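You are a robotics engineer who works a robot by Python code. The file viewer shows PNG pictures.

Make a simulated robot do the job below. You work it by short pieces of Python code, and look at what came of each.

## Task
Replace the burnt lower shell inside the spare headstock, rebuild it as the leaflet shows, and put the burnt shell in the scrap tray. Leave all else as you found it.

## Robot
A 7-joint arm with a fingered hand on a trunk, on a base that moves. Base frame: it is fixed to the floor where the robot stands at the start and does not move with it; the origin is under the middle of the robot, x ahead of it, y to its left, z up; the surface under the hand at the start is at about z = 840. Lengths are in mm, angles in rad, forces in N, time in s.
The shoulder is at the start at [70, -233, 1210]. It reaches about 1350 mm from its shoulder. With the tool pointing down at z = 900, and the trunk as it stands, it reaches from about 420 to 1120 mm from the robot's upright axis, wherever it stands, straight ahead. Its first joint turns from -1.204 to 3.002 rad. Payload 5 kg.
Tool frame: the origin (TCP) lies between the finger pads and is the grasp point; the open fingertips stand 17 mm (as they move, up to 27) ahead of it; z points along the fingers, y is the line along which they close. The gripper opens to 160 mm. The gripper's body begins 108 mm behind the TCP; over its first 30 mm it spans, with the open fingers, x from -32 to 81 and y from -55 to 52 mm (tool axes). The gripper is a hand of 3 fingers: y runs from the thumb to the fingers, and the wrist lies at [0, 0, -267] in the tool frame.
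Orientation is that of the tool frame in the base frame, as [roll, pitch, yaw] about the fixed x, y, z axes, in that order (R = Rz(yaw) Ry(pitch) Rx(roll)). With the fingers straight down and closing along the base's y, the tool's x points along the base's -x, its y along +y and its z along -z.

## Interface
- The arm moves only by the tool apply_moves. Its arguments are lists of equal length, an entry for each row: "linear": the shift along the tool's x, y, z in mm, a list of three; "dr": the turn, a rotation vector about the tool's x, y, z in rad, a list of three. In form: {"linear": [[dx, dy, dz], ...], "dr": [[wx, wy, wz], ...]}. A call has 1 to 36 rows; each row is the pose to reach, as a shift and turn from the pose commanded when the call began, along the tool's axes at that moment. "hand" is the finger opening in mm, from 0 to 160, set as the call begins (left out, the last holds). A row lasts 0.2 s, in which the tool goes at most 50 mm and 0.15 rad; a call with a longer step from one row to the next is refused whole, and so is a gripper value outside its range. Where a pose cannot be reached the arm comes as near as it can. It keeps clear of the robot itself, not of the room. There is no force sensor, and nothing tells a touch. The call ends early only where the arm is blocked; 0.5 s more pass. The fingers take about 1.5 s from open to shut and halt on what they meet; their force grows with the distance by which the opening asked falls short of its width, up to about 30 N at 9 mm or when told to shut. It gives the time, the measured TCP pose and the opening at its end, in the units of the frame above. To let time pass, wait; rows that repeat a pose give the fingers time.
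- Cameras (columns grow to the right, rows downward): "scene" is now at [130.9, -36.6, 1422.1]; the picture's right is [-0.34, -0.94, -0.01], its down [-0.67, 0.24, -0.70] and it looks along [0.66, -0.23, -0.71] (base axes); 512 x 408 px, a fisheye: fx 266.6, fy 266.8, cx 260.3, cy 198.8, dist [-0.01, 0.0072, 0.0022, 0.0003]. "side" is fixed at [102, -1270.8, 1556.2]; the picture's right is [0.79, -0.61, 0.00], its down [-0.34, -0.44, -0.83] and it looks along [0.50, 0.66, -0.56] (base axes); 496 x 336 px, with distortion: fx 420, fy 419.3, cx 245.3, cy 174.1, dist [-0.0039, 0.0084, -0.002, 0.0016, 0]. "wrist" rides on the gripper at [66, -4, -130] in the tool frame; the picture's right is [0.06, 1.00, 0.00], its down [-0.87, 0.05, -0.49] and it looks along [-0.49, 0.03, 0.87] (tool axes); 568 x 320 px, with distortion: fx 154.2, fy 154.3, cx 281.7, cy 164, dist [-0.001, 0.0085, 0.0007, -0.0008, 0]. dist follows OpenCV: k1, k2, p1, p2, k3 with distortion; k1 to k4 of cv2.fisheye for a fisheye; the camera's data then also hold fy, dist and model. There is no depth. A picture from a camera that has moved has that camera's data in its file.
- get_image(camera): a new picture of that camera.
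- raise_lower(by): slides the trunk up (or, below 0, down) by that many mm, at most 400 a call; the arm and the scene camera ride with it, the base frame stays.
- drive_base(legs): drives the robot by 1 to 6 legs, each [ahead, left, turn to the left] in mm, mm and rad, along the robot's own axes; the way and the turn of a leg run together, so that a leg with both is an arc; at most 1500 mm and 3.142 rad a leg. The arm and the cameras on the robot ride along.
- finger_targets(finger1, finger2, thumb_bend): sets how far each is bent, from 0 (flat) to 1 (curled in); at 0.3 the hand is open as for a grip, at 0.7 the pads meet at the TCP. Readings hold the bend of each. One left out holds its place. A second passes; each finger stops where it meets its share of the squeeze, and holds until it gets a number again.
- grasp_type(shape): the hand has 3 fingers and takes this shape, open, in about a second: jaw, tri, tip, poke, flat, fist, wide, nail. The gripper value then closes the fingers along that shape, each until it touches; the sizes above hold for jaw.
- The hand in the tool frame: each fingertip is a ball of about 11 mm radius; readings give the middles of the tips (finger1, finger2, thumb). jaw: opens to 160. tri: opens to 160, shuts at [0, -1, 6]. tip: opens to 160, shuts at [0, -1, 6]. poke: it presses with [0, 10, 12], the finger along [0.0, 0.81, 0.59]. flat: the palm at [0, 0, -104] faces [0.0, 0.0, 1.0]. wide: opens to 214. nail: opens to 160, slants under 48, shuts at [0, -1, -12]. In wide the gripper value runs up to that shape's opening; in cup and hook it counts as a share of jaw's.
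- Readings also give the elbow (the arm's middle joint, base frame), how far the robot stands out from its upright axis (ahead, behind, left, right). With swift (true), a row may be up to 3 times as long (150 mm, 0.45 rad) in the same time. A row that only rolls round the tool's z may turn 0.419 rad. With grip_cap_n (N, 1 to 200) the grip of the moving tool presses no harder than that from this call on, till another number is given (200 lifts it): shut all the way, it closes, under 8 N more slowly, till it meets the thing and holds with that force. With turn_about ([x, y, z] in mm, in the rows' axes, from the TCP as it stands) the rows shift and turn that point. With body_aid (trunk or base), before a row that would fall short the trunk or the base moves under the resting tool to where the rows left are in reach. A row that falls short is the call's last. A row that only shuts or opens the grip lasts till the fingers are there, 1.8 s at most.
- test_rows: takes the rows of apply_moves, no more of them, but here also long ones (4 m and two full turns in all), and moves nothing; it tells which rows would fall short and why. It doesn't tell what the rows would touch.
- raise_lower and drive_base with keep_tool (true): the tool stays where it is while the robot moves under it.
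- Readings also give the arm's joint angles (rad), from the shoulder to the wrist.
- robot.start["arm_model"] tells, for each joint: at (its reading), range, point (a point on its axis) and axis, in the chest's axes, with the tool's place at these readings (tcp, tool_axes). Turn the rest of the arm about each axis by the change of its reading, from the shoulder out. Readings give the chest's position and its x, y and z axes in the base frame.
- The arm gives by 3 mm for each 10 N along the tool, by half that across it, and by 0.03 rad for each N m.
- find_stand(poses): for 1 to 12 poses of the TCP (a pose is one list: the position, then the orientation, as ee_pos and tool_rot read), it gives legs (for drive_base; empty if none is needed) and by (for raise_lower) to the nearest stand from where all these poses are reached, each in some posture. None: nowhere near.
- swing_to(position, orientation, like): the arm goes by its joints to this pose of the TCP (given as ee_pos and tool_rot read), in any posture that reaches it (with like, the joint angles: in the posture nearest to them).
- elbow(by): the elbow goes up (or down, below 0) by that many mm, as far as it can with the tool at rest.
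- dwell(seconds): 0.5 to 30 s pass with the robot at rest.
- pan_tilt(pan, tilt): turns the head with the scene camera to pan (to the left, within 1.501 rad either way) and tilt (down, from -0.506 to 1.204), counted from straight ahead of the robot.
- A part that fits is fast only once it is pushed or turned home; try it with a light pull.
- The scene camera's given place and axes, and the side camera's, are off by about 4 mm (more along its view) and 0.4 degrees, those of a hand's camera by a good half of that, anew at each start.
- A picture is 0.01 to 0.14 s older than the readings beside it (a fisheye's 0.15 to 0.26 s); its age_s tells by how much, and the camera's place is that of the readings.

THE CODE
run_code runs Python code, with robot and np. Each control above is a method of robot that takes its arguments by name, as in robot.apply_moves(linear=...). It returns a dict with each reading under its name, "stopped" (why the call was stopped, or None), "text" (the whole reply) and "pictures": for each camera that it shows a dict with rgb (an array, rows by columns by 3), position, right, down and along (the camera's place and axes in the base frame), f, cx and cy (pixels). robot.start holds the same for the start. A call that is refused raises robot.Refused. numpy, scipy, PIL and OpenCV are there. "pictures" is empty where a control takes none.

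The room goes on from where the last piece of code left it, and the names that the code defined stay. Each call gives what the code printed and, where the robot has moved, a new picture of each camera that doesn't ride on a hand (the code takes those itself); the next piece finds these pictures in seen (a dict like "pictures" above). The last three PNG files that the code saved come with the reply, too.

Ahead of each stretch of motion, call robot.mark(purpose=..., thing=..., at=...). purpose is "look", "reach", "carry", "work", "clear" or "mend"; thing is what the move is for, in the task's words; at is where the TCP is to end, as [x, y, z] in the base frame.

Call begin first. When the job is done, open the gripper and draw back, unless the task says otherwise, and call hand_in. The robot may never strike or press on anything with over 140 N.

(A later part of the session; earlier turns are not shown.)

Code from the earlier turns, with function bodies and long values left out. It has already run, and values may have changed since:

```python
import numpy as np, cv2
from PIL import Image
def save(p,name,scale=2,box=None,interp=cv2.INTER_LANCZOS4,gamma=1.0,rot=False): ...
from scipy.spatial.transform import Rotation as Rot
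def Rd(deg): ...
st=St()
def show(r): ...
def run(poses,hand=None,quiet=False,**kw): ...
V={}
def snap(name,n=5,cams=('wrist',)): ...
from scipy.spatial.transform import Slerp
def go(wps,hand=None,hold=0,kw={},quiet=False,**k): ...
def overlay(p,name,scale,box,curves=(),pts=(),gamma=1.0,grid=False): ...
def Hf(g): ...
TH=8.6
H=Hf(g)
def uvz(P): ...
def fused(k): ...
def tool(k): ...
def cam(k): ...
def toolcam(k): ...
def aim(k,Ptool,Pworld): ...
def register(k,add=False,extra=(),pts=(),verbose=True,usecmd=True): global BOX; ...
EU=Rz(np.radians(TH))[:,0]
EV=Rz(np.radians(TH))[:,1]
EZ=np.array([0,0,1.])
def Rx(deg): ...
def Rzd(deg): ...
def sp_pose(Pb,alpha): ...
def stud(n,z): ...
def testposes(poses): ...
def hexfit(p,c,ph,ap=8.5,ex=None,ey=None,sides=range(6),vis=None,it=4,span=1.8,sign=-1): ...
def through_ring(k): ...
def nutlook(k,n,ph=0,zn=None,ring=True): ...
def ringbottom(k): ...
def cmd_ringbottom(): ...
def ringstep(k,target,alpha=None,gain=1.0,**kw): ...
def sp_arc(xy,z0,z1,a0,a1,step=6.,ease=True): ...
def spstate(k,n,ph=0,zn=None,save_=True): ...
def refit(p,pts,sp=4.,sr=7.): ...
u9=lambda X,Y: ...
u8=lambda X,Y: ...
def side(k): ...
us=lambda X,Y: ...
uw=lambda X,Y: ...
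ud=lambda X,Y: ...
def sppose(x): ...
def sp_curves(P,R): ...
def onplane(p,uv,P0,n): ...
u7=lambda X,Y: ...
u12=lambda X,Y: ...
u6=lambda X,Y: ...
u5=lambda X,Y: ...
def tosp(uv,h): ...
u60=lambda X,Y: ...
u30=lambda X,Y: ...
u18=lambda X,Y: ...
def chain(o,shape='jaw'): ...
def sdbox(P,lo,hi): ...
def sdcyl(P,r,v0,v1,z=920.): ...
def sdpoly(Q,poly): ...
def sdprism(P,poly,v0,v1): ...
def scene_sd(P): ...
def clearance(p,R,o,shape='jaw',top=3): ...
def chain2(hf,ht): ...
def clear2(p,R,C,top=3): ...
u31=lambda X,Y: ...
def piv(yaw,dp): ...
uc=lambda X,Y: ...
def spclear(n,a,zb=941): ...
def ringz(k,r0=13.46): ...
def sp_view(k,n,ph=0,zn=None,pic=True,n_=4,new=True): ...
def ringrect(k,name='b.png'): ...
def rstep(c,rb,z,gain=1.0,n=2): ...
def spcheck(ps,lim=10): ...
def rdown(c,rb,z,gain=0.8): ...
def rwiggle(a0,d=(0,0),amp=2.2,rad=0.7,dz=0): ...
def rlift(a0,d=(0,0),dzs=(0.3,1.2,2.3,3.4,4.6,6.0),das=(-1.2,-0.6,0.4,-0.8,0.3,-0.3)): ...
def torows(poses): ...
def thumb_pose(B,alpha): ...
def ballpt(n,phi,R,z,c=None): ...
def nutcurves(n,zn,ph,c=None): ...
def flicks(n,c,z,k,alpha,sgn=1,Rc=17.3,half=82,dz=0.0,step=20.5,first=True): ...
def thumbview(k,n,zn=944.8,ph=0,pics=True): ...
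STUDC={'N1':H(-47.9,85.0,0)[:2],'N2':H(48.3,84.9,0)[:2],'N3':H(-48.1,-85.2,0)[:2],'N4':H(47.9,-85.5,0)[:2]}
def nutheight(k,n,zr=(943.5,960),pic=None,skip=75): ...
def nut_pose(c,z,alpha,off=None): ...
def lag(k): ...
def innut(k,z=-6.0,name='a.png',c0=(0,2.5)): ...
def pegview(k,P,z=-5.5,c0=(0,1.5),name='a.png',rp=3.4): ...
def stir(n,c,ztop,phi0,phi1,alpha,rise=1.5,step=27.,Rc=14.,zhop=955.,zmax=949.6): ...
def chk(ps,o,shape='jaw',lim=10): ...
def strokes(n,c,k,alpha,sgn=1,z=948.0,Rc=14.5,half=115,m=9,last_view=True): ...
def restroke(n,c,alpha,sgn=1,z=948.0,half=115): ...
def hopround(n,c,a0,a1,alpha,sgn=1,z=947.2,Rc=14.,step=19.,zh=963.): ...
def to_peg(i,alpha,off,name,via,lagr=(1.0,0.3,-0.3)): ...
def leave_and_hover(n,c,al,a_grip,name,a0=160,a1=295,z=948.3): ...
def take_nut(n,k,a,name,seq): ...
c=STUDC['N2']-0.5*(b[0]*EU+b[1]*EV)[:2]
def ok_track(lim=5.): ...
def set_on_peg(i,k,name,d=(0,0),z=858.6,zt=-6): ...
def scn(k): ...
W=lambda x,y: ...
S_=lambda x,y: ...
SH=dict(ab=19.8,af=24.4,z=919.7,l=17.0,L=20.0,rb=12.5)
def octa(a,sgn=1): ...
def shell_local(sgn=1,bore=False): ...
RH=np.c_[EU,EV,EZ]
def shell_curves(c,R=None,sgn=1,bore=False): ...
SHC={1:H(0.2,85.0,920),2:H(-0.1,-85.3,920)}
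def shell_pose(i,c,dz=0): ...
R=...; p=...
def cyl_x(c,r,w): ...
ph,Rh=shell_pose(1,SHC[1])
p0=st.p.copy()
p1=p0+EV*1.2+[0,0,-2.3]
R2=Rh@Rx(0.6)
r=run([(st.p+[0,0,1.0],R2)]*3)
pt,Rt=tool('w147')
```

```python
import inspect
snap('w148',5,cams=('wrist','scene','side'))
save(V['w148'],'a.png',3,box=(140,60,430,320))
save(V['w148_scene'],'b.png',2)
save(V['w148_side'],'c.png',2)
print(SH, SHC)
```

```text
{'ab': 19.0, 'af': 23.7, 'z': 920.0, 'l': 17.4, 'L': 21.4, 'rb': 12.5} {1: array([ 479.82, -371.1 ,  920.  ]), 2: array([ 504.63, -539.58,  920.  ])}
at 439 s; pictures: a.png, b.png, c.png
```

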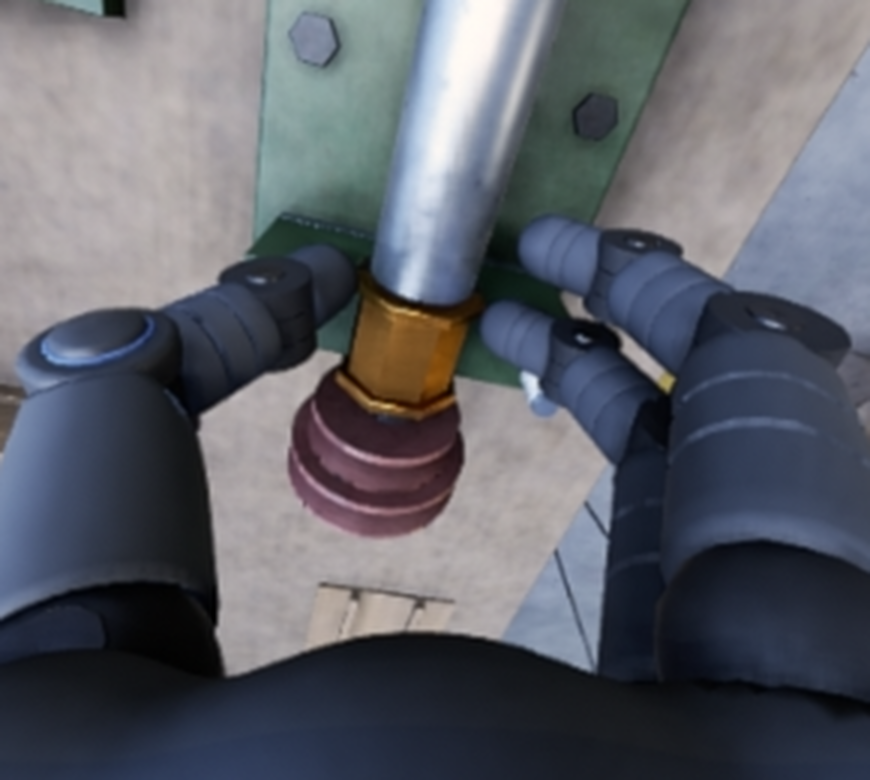

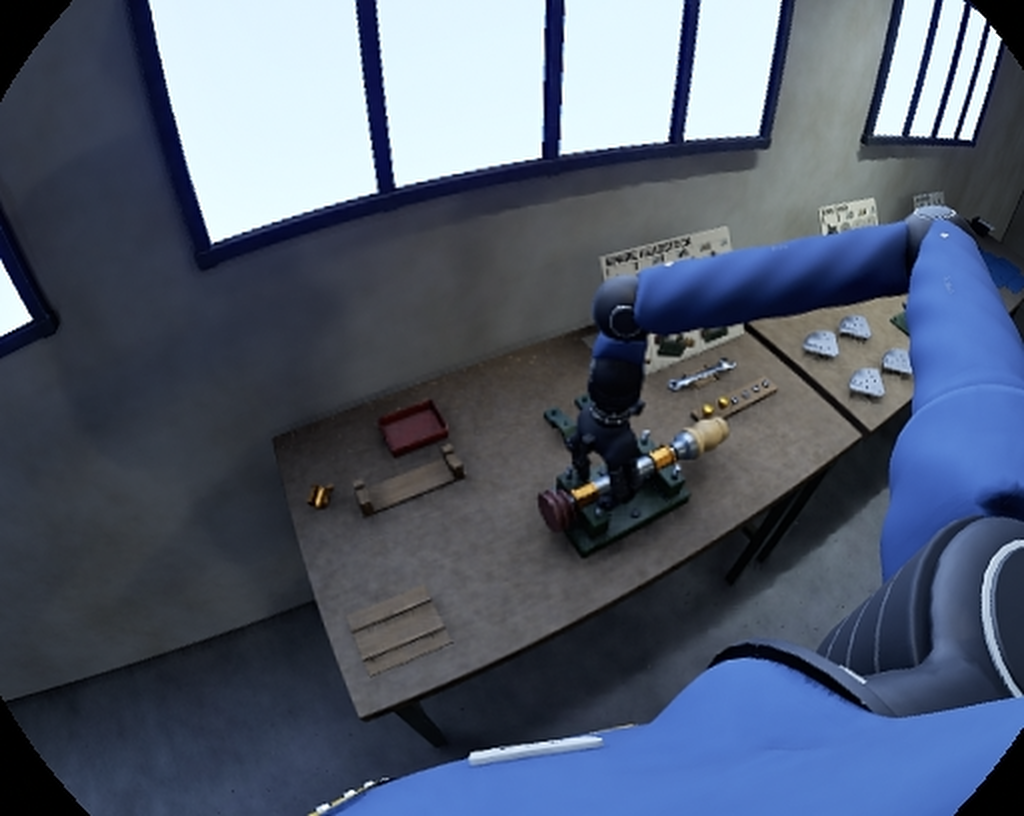

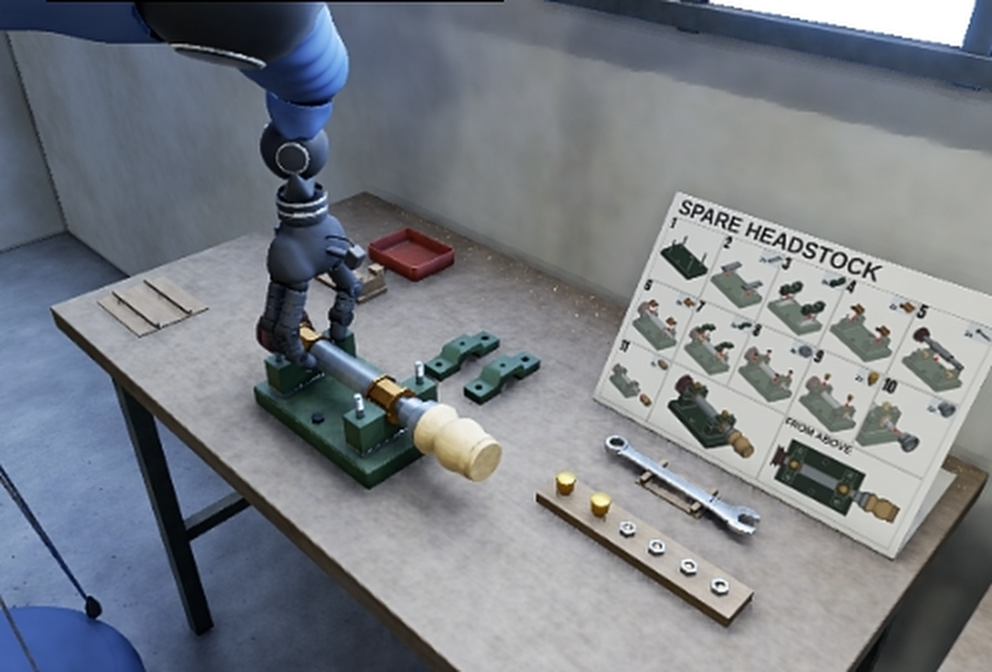

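```python
robot.mark(purpose="carry",thing="rear upper shell",at=list(H(150,100-28,860)))
p0=st.p.copy(); R0_=st.R.copy(); shellgrip1=(p0.copy(),R0_.copy())
r=run([(p0+EZ*d,R0_) for d in (1,2.5,4.5,6,7)])
snap('w149',5,cams=('wrist','side'))
a=cv2.resize(V['w148']['rgb'][120:250,210:350],None,fx=5,fy=5,interpolation=cv2.INTER_LANCZOS4)
b=cv2.resize(V['w149']['rgb'][120:250,210:350],None,fx=5,fy=5,interpolation=cv2.INTER_LANCZOS4)
Image.fromarray(np.hstack([a,b])).save('a.png')
a=cv2.resize(V['w148_side']['rgb'][140:220,120:210],None,fx=7,fy=7,interpolation=cv2.INTER_LANCZOS4)
b=cv2.resize(V['w149_side']['rgb'][140:220,120:210],None,fx=7,fy=7,interpolation=cv2.INTER_LANCZOS4)
Image.fromarray(np.hstack([a,b])).save('b.png')
```

```text
t 440.8 stop None pos [ 484.6 -396.9  945.8] psi 108.49 err [-0.13  0.09  0.68] rot mrad [-0.5 -1.6  0.3] open 57.3 tips [[14.5, 39.9, 6.1], [-14.9, 31.3, 5.4], [0.4, -31.2, 5.1]] q [ 1.57  1.   -2.01  2.1  -1.19 -0.22 -0.84]
at 441 s; pictures: scene, side, a.png, b.png
```

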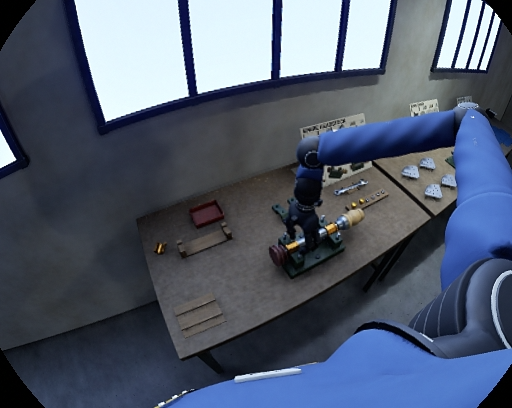

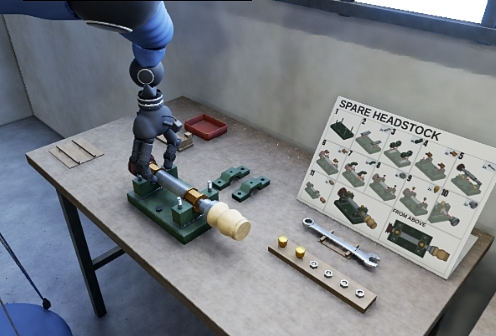

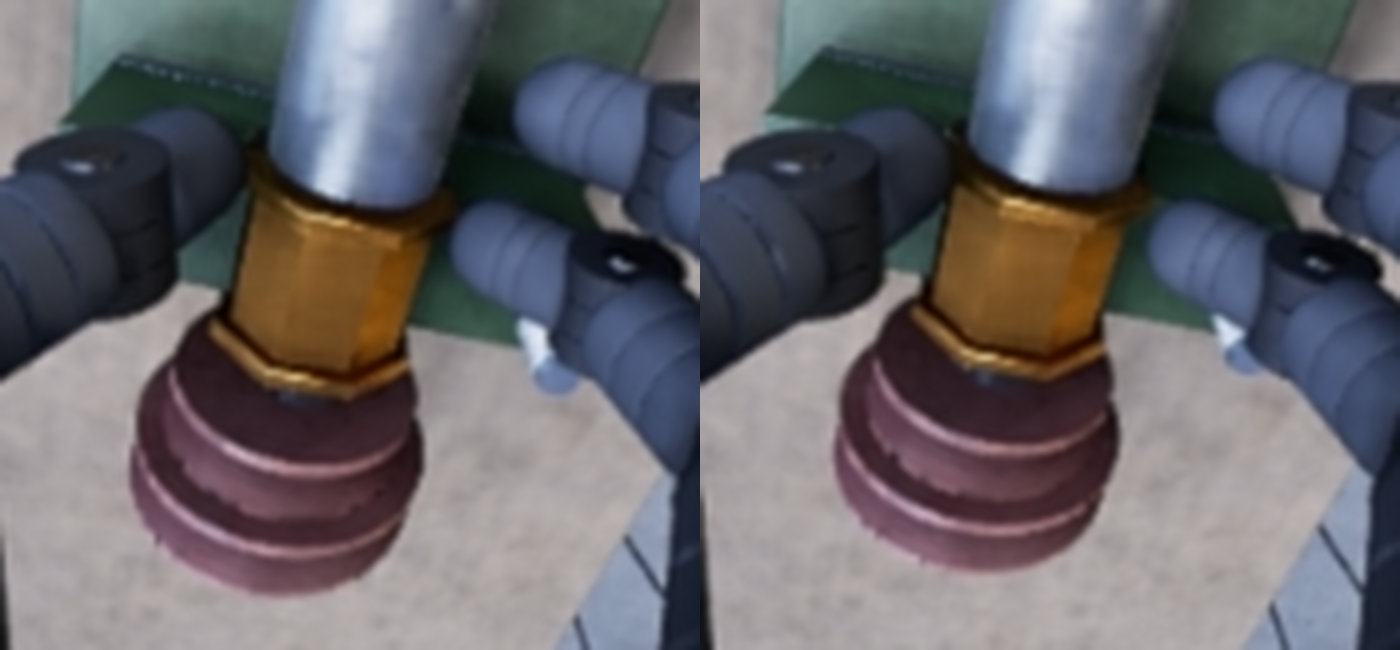

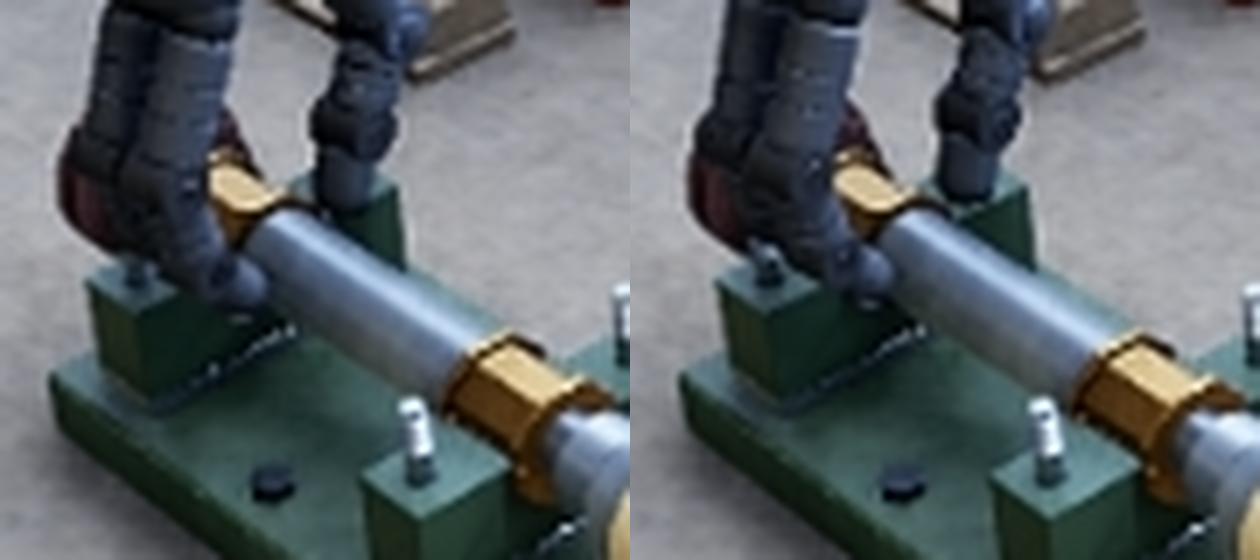

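```python
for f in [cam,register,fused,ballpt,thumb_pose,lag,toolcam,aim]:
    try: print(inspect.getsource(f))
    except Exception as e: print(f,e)
print({n:uvz(STUDC[n]).round(1) for n in STUDC})
c=cam('w149')
blk=[np.array([H(u,v,920) for u,v in [(-61.6,68),(61.6,68),(61.6,102),(-61.6,102),(-61.6,68)]])]
overlay(c,'a.png',8,(215,130,345,230),curves=shell_curves(SHC[1])+[(b,(0,255,255)) for b in blk],gamma=0.7)
p,R=tool('w149'); print([uvz(p+R@t).round(1) for t in V['w149']['tips']], lag('w149'))
```

```text
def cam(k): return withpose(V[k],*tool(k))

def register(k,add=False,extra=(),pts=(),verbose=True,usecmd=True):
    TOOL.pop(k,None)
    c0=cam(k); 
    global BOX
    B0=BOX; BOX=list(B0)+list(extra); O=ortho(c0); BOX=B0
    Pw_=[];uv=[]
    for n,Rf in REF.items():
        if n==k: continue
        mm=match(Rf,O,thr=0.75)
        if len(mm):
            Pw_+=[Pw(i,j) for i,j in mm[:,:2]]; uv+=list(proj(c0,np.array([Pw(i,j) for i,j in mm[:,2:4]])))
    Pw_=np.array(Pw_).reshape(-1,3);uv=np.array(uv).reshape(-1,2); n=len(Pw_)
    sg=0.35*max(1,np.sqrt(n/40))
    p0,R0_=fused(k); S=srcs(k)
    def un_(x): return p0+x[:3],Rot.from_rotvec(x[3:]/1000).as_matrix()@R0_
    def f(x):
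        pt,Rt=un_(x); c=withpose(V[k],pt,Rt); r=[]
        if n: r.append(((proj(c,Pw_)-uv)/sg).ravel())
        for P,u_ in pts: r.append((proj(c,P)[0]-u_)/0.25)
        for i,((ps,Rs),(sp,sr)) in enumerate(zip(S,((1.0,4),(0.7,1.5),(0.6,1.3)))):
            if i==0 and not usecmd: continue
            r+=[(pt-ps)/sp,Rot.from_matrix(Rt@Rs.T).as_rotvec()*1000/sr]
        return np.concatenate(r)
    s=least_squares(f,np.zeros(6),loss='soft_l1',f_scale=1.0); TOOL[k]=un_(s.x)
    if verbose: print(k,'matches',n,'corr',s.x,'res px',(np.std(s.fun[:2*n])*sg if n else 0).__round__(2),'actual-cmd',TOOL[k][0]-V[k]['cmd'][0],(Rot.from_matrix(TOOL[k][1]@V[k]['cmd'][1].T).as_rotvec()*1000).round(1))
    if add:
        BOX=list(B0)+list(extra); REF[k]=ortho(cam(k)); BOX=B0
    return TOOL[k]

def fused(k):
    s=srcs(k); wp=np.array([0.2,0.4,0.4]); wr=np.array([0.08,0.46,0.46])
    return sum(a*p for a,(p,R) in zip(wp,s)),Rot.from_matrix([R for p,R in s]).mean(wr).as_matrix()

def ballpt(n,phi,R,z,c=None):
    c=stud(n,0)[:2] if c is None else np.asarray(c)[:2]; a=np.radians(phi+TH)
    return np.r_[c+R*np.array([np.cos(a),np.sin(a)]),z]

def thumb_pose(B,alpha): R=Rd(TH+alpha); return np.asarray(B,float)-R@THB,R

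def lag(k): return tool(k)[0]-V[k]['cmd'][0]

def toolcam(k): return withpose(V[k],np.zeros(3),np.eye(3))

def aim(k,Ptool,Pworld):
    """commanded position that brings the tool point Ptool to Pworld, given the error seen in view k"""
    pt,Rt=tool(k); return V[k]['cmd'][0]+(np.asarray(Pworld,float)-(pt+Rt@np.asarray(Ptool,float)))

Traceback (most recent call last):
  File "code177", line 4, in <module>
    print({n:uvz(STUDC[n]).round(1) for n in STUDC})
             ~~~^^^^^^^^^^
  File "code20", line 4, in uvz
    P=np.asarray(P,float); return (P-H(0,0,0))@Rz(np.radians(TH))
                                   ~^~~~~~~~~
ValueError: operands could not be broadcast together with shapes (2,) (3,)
at 441 s; pictures: none, as the robot has not moved
```

```python
print({n:uvz(np.r_[STUDC[n],0]).round(1) for n in STUDC})
c=cam('w149')
blk=[np.array([H(u,v,920) for u,v in [(-61.6,68),(61.6,68),(61.6,102),(-61.6,102),(-61.6,68)]])]
overlay(c,'a.png',8,(215,130,345,230),curves=shell_curves(SHC[1])+[(b,(0,255,255)) for b in blk],gamma=0.7)
save(V['w149'],'b.png',8,box=(215,130,345,230),gamma=0.6)
p,R=tool('w149'); print([uvz(p+R@t).round(1) for t in V['w149']['tips']], lag('w149'))
```

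```text
{'N1': array([-47.9,  85. ,   0. ]), 'N2': array([48.3, 84.9,  0. ]), 'N3': array([-48.1, -85.2,   0. ]), 'N4': array([ 47.9, -85.5,   0. ])}
[array([-35.6,  37.2, 939.2]), array([-32.2,  67.7, 939.8]), array([ 32. ,  63.5, 939.8])] [-0.01 -0.2  -0.05]
at 441 s; pictures: a.png, b.png
```

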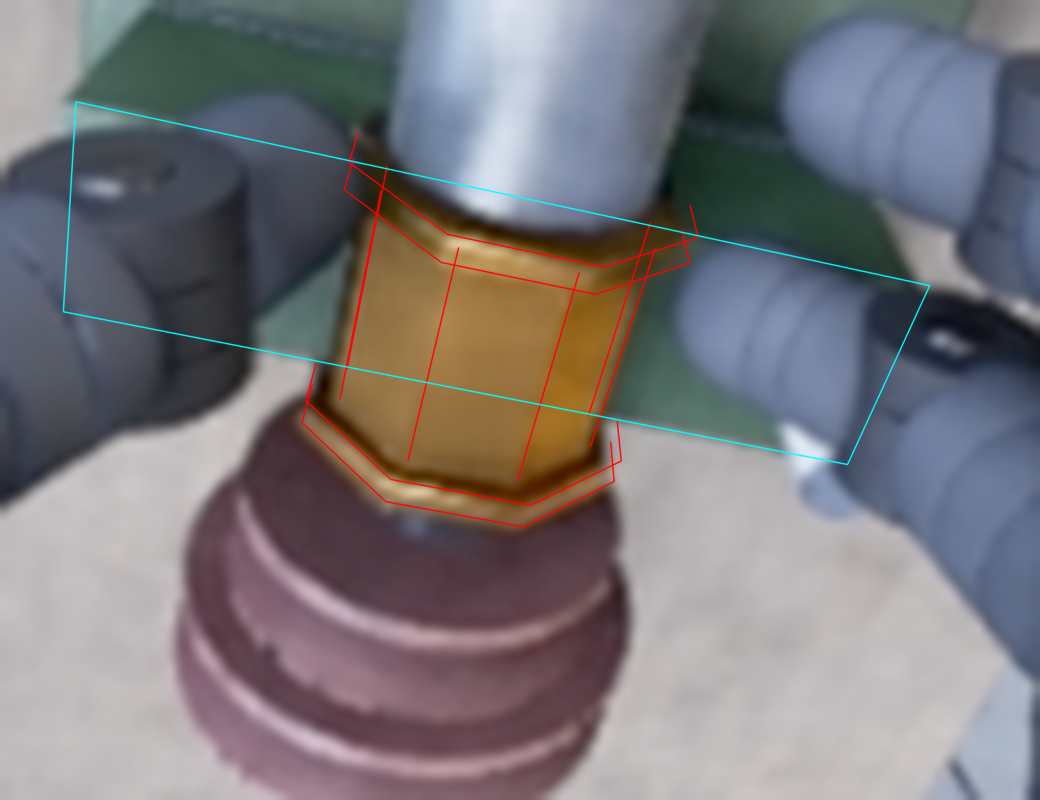

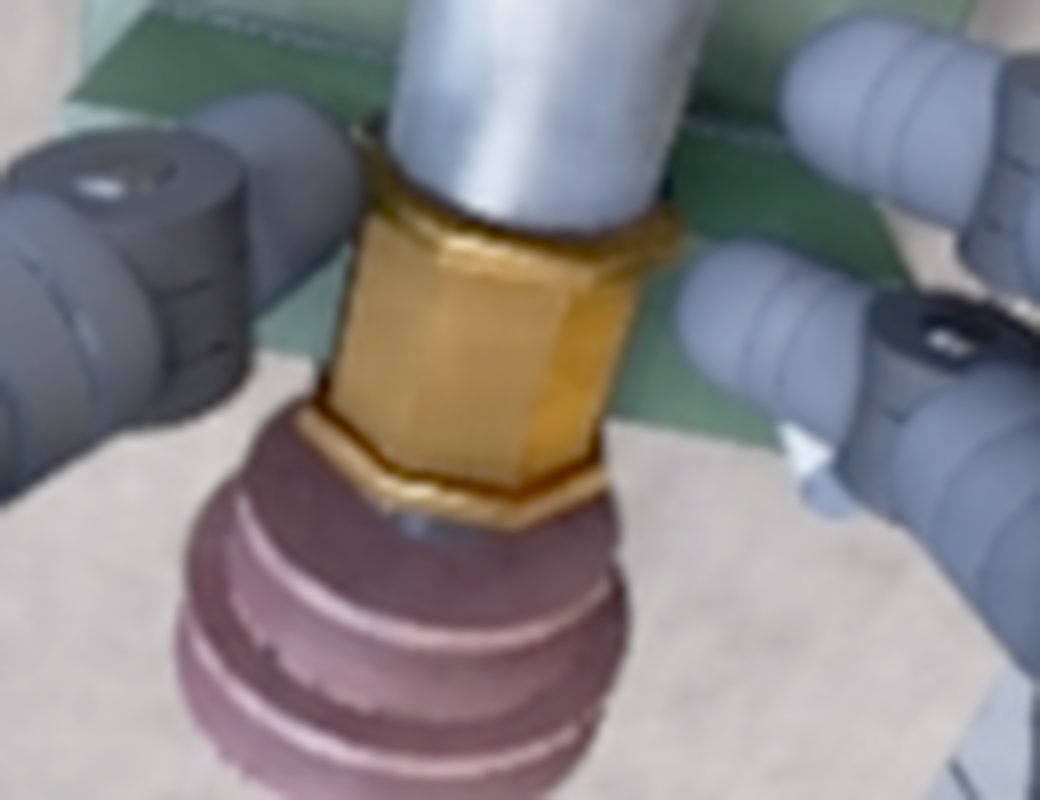

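```python
def shell_pose2(i,c,vo=23.3,h=9.3,uo=0.0):
    """two-tip pinch on the inner flange's upright faces; c = middle of the split plane"""
    s=1 if i==1 else -1
    R=Rd(TH+90+12.4*s)
    mid=(np.array([-14.9*s,33.6,5.3])+np.array([0.1,-34.3,4.8]))/2
    return np.asarray(c)+EU*uo-s*EV*vo+EZ*h-R@mid,R
robot.mark(purpose="mend",thing="rear upper shell",at=list(shell_pose2(1,SHC[1])[0]))
r=robot.finger_targets(finger2=0.568,thumb_bend=0.568); st.r=r; print(r['fingertips'])
p,R=shell_pose2(1,SHC[1],uo=0.3)
print(uvz(p),uvz(st.p))
r=go([(p+EZ*6,R),(p,R)],v=4,blend=3,kw=dict(grip_cap_n=14))
snap('w150',5); print(lag('w150'))
pt,Rt=tool('w150'); print([uvz(pt+Rt@t).round(1) for t in V['w150']['tips']])
overlay(cam('w150'),'a.png',8,(215,130,345,240),curves=shell_curves(SHC[1])+[(b,(0,255,255)) for b in blk],gamma=0.7)
```

```text
[[14.5, 39.9, 6.1], [-15.5, 38.4, 7.5], [0.2, -39.8, 4.4]]
[  1.75  54.4  934.35] [  1.24  58.66 945.12]
t 443.4 stop None pos [ 486.7 -401.6  937.9] psi 110.79 err [ 0.84 -0.46  3.55] rot mrad [ 0.8 -7.8 -1.6] open 65.7 tips [[14.5, 39.9, 6.1], [-15.5, 38.4, 7.5], [-0.4, -40.9, 4.3]] q [ 1.57  1.01 -2.03  2.08 -1.16 -0.23 -0.9 ]
[ 0.55 -0.49  2.58]
[array([-33.6,  31.2, 930.6]), array([-38.5,  60.8, 929.1]), array([ 42.1,  62.9, 932.9])]
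at 443 s; pictures: scene, side, a.png
```

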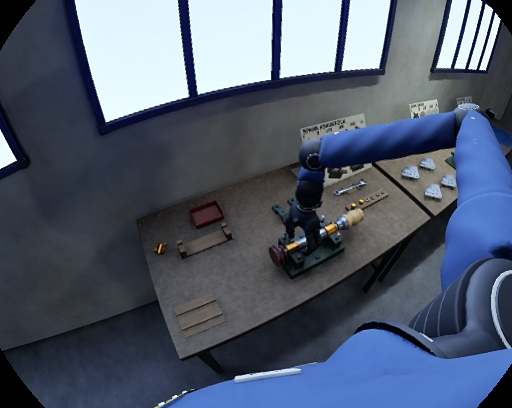

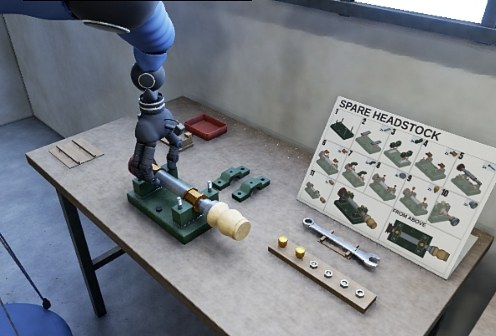

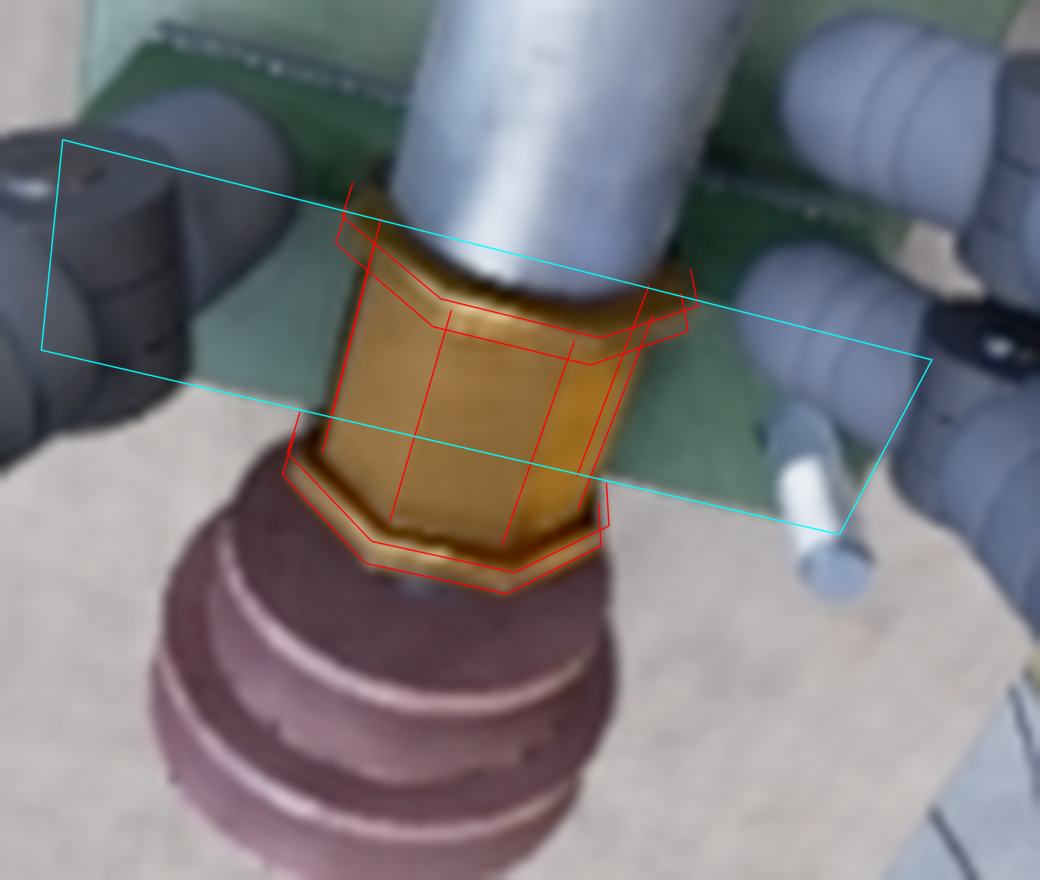

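```python
def shell_pose2(i,c,vo=23.3,h=9.3,uo=0.0,lean=6.0,yaw=13.0):
    """two-tip pinch on the inner flange's upright faces; c = middle of the split plane"""
    s=1 if i==1 else -1
    R=Rot.from_rotvec(-s*np.radians(lean)*EU).as_matrix()@Rd(TH+90+yaw*s)
    mid=(np.array([-14.9*s,33.6,5.8])+np.array([0.1,-34.3,4.8]))/2
    return np.asarray(c)+EU*uo-s*EV*vo+EZ*h-R@mid,R
p,R=shell_pose2(1,SHC[1],uo=0.0)
print('tool z in uvz',R[:,2]@RH)
for yaw in (11,12.4,13): 
    p,R=shell_pose2(1,SHC[1],yaw=yaw); print(yaw,[uvz(p+R@np.array(t)).round(1) for t in ([-14.9,33.6,5.8],[0.1,-34.3,4.8],[0.2,-39.8,4.4],[14.5,39.9,6.1])])
```

```text
tool z in uvz [ 0.   -0.1  -0.99]
11 [array([-34.6,  62.5, 928.7]), array([ 35. ,  60.9, 929.9]), array([ 40.4,  61.9, 930.2]), array([-35.1,  32.6, 931.6])]
12.4 [array([-34.6,  61.7, 928.8]), array([ 35. ,  61.7, 929.8]), array([ 40.4,  62.8, 930.1]), array([-34.4,  31.7, 931.6])]
13 [array([-34.6,  61.3, 928.8]), array([ 35. ,  62.1, 929.8]), array([ 40.3,  63.3, 930. ]), array([-34.1,  31.4, 931.7])]
at 443 s; pictures: none, as the robot has not moved
```

```python
p,R=shell_pose2(1,SHC[1],yaw=11.6,h=9.2)
r=run([(st.p+(p-EV*1.5+EZ*4.5-st.p)*0.6,Slerp([0,1],Rot.from_matrix([st.R,R]))(0.5).as_matrix()),(p-EV*1.5+EZ*4.2,R),(p-EV*1.6+EZ*2.5,R),(p-EV*1.3+EZ*0.6,R),(p-EV*0.3,R)])
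snap('w151',5); print(lag('w151'))
pt,Rt=tool('w151'); print([uvz(pt+Rt@t).round(1) for t in V['w151']['tips']])
overlay(cam('w151'),'a.png',8,(215,130,345,240),curves=shell_curves(SHC[1])+[(b,(0,255,255)) for b in blk],gamma=0.7)
```

```text
t 444.9 stop None pos [ 486.8 -400.4  938.6] psi 109.92 err [1.38 0.52 3.36] rot mrad [ 6.  -9.  -1.7] open 63.8 tips [[14.5, 39.9, 6.1], [-15.2, 37.6, 6.2], [0.5, -38.1, 3.9]] q [ 1.58  0.95 -2.04  2.1  -1.24 -0.3  -0.8 ]
[ 1.12 -0.    2.34]
[array([-33.7,  31.8, 933.4]), array([-37.4,  61.2, 930.3]), array([ 39.9,  61.2, 933.3])]
at 445 s; pictures: scene, side, a.png
```

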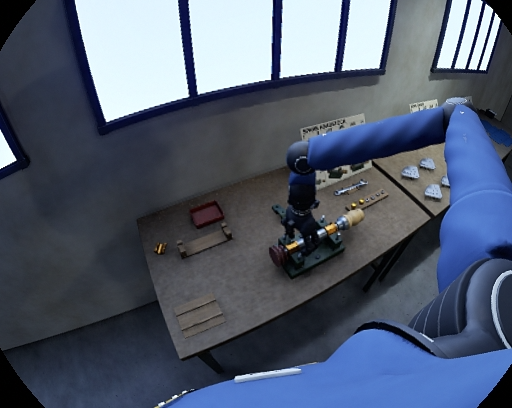

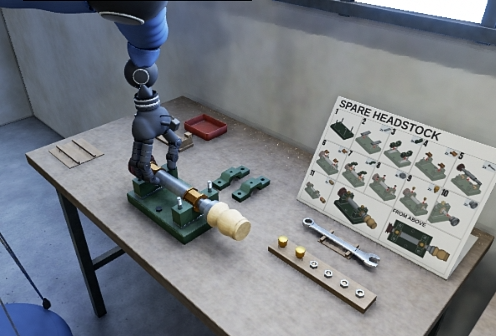

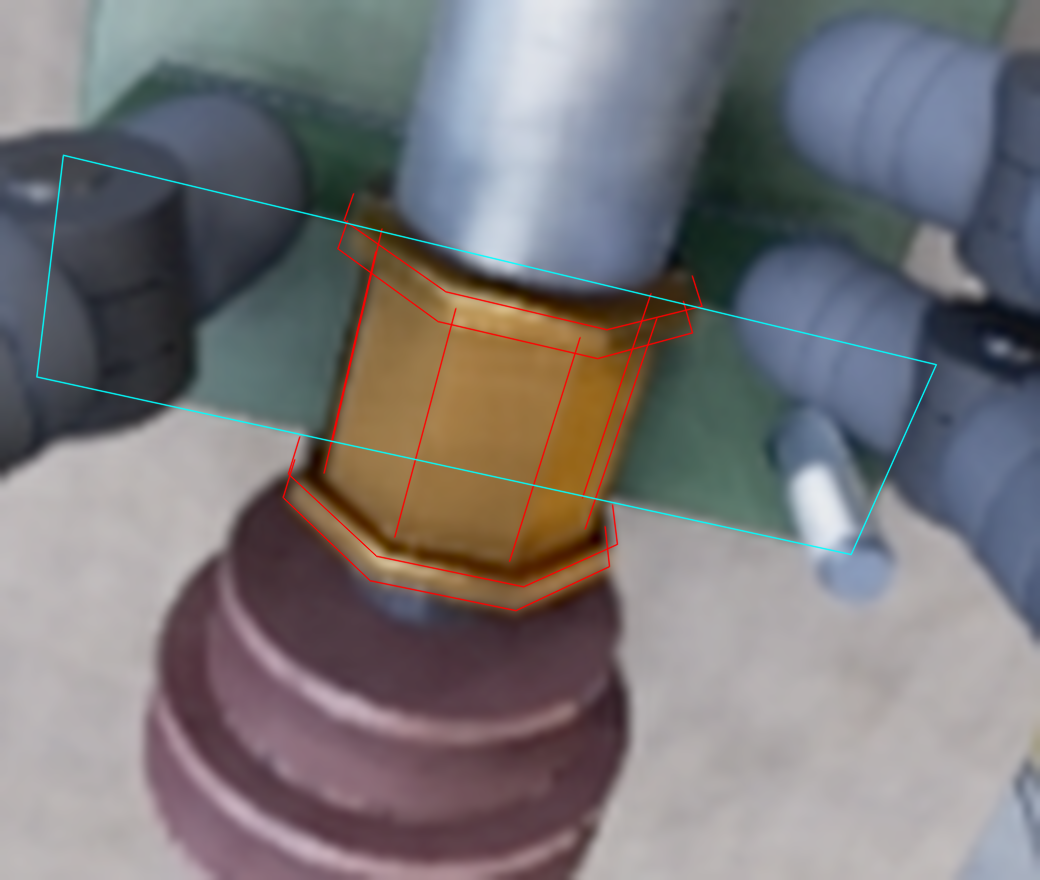

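```python
def shell_pose3(i,c,vo=20.2,ht=13.3,hf=10.9,uo=0.0,yaw=12.4):
    s=1 if i==1 else -1
    F=np.array([-14.9*s,33.4,5.8]); T=np.array([0.1,-33.9,4.7])
    roll=-np.degrees(((ht-hf)-(F[2]-T[2]))/(F[1]-T[1]))
    R=Rd(TH+90+yaw*s)@Rx(-roll)
    if abs((R@(T-F))[2]-(ht-hf))>0.1: R=Rd(TH+90+yaw*s)@Rx(roll)
    return np.asarray(c)+EU*uo-s*EV*vo+EZ*(ht+hf)/2-R@((F+T)/2),R
p,R=shell_pose3(1,SHC[1])
print([uvz(p+R@np.array(t)).round(1) for t in ([-14.9,33.4,5.8],[0.1,-33.9,4.7])],uvz(p),uvz(st.p))
Rm=Slerp([0,1],Rot.from_matrix([st.R,R]))
r=run([(st.p+EZ*4.5,Rm(0.3).as_matrix()),((st.p+p)/2+EZ*4,Rm(0.75).as_matrix()),(p+EZ*1.5,R),(p,R)],grip_cap_n=10)
snap('w152',5); print(lag('w152'))
pt,Rt=tool('w152'); print([uvz(pt+Rt@t).round(1) for t in V['w152']['tips']])
r=robot.finger_targets(finger2=0.64,thumb_bend=0.64); st.r=r; show(r)
snap('w153',5); print(lag('w153'))
pt,Rt=tool('w153'); print([uvz(pt+Rt@t).round(1) for t in V['w153']['tips']])
overlay(cam('w153'),'a.png',8,(215,130,345,240),curves=shell_curves(SHC[1])+[(b,(0,255,255)) for b in blk],gamma=0.7)
```

```text
[array([-34.3,  64.9, 930.9]), array([ 34.7,  64.7, 933.3])] [  1.45  57.5  937.34] [  1.35  54.67 935.24]
t 446.0 stop None pos [ 483.7 -398.1  938.6] psi 111.19 err [-1.41  0.01  1.26] rot mrad [-1.9  2.2  5.4] open 66.4 tips [[14.5, 39.9, 6.1], [-15.2, 37.6, 6.2], [-0.5, -39.8, 5.1]] q [ 1.56  1.01 -2.02  2.09 -1.16 -0.24 -0.91]
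[-0.77 -0.46  0.69]
[array([-35. ,  34.3, 931.3]), array([-39.3,  63.8, 931.2]), array([ 39.4,  66.4, 933.6])]
t 447.3 stop None pos [ 487.7 -397.4  938.9] psi 111.13 err [2.59 0.71 1.56] rot mrad [ 1.4 -0.8  4.4] open 53.4 tips [[14.5, 39.9, 6.1], [-14.9, 36.7, 7.0], [-0.4, -27.2, 4.6]] q [ 1.56  1.01 -2.02  2.09 -1.16 -0.24 -0.91]
[1.62 0.16 1.72]
[array([-32.6,  34.6, 932.2]), array([-35.8,  64. , 931.3]), array([ 29.6,  63.8, 935. ])]
at 447 s; pictures: scene, side, a.png
```

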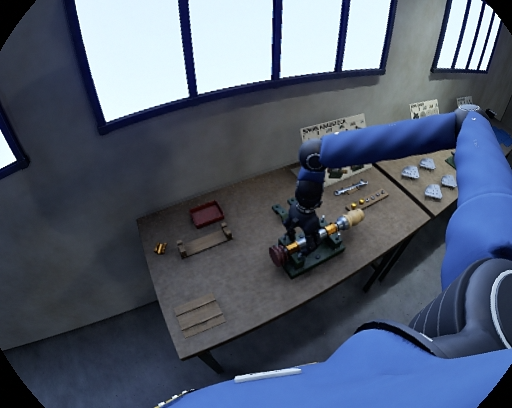

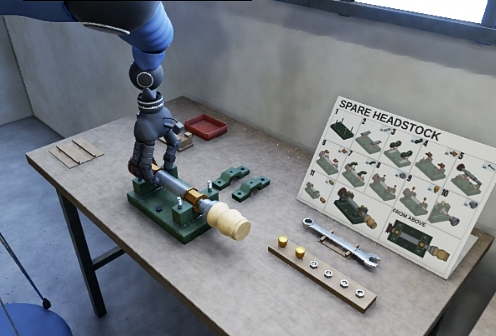

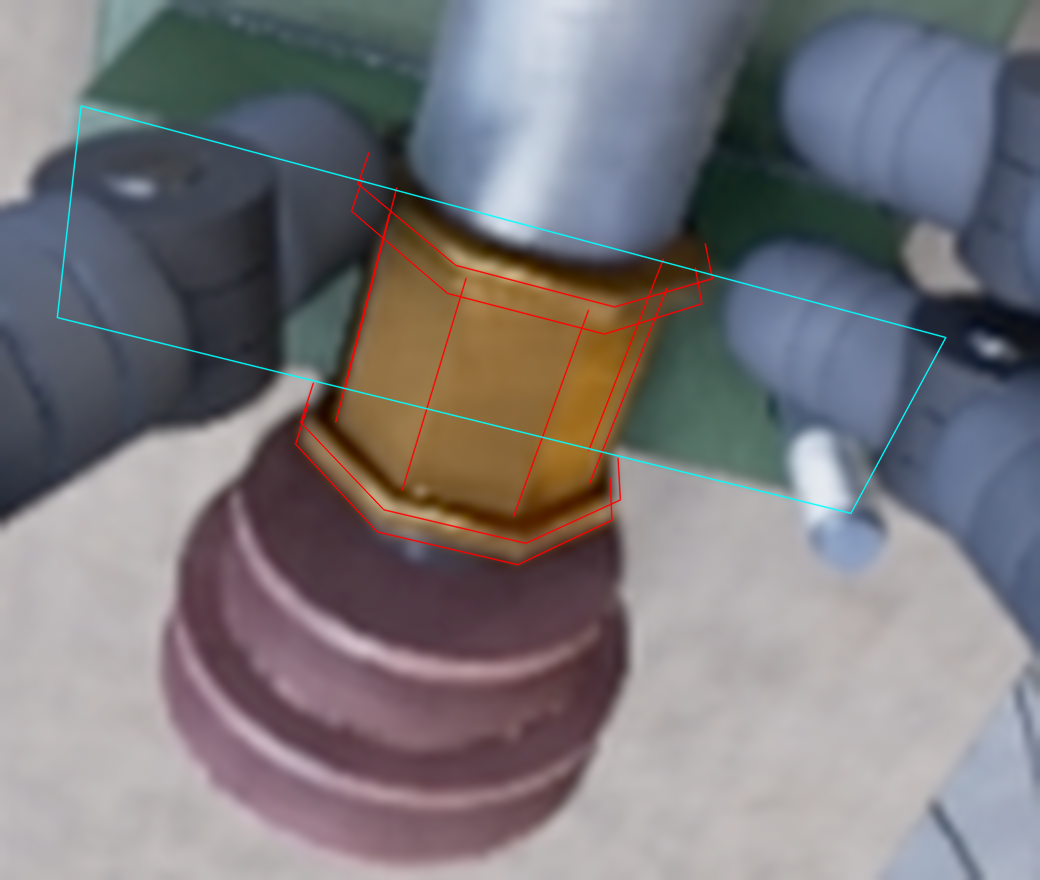

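```python
p0=st.p.copy(); R0_=st.R.copy(); shellgrip1=(p0.copy(),R0_.copy())
robot.mark(purpose="carry",thing="rear upper shell",at=list(H(150,72,860)))
r=run([(p0+EZ*d,R0_) for d in (0.7,1.5,2.5,4,6,7)])
snap('w154',5,cams=('wrist','side')); print(lag('w154'))
pt,Rt=tool('w154'); print([uvz(pt+Rt@t).round(1) for t in V['w154']['tips']])
overlay(cam('w154'),'a.png',8,(215,130,345,240),curves=shell_curves(SHC[1])+[(b,(0,255,255)) for b in blk],gamma=0.7)
a=cv2.resize(V['w148_side']['rgb'][140:220,120:210],None,fx=7,fy=7,interpolation=cv2.INTER_LANCZOS4)
b=cv2.resize(V['w154_side']['rgb'][140:220,120:210],None,fx=7,fy=7,interpolation=cv2.INTER_LANCZOS4)
Image.fromarray(np.hstack([a,b])).save('b.png')
```

```text
t 449.0 stop None pos [ 488.  -396.9  946. ] psi 111.02 err [2.89 1.21 1.66] rot mrad [-2.6 -4.5  2.4] open 48.4 tips [[14.5, 39.9, 6.1], [-14.1, 32.8, 8.2], [0.2, -22.0, 5.4]] q [ 1.57  1.02 -2.01  2.1  -1.17 -0.24 -0.9 ]
[1.75 0.26 0.51]
[array([-32.4,  34.7, 937.9]), array([-31.7,  64.1, 935.8]), array([ 24.9,  62.1, 940. ])]
at 449 s; pictures: scene, side, a.png, b.png
```

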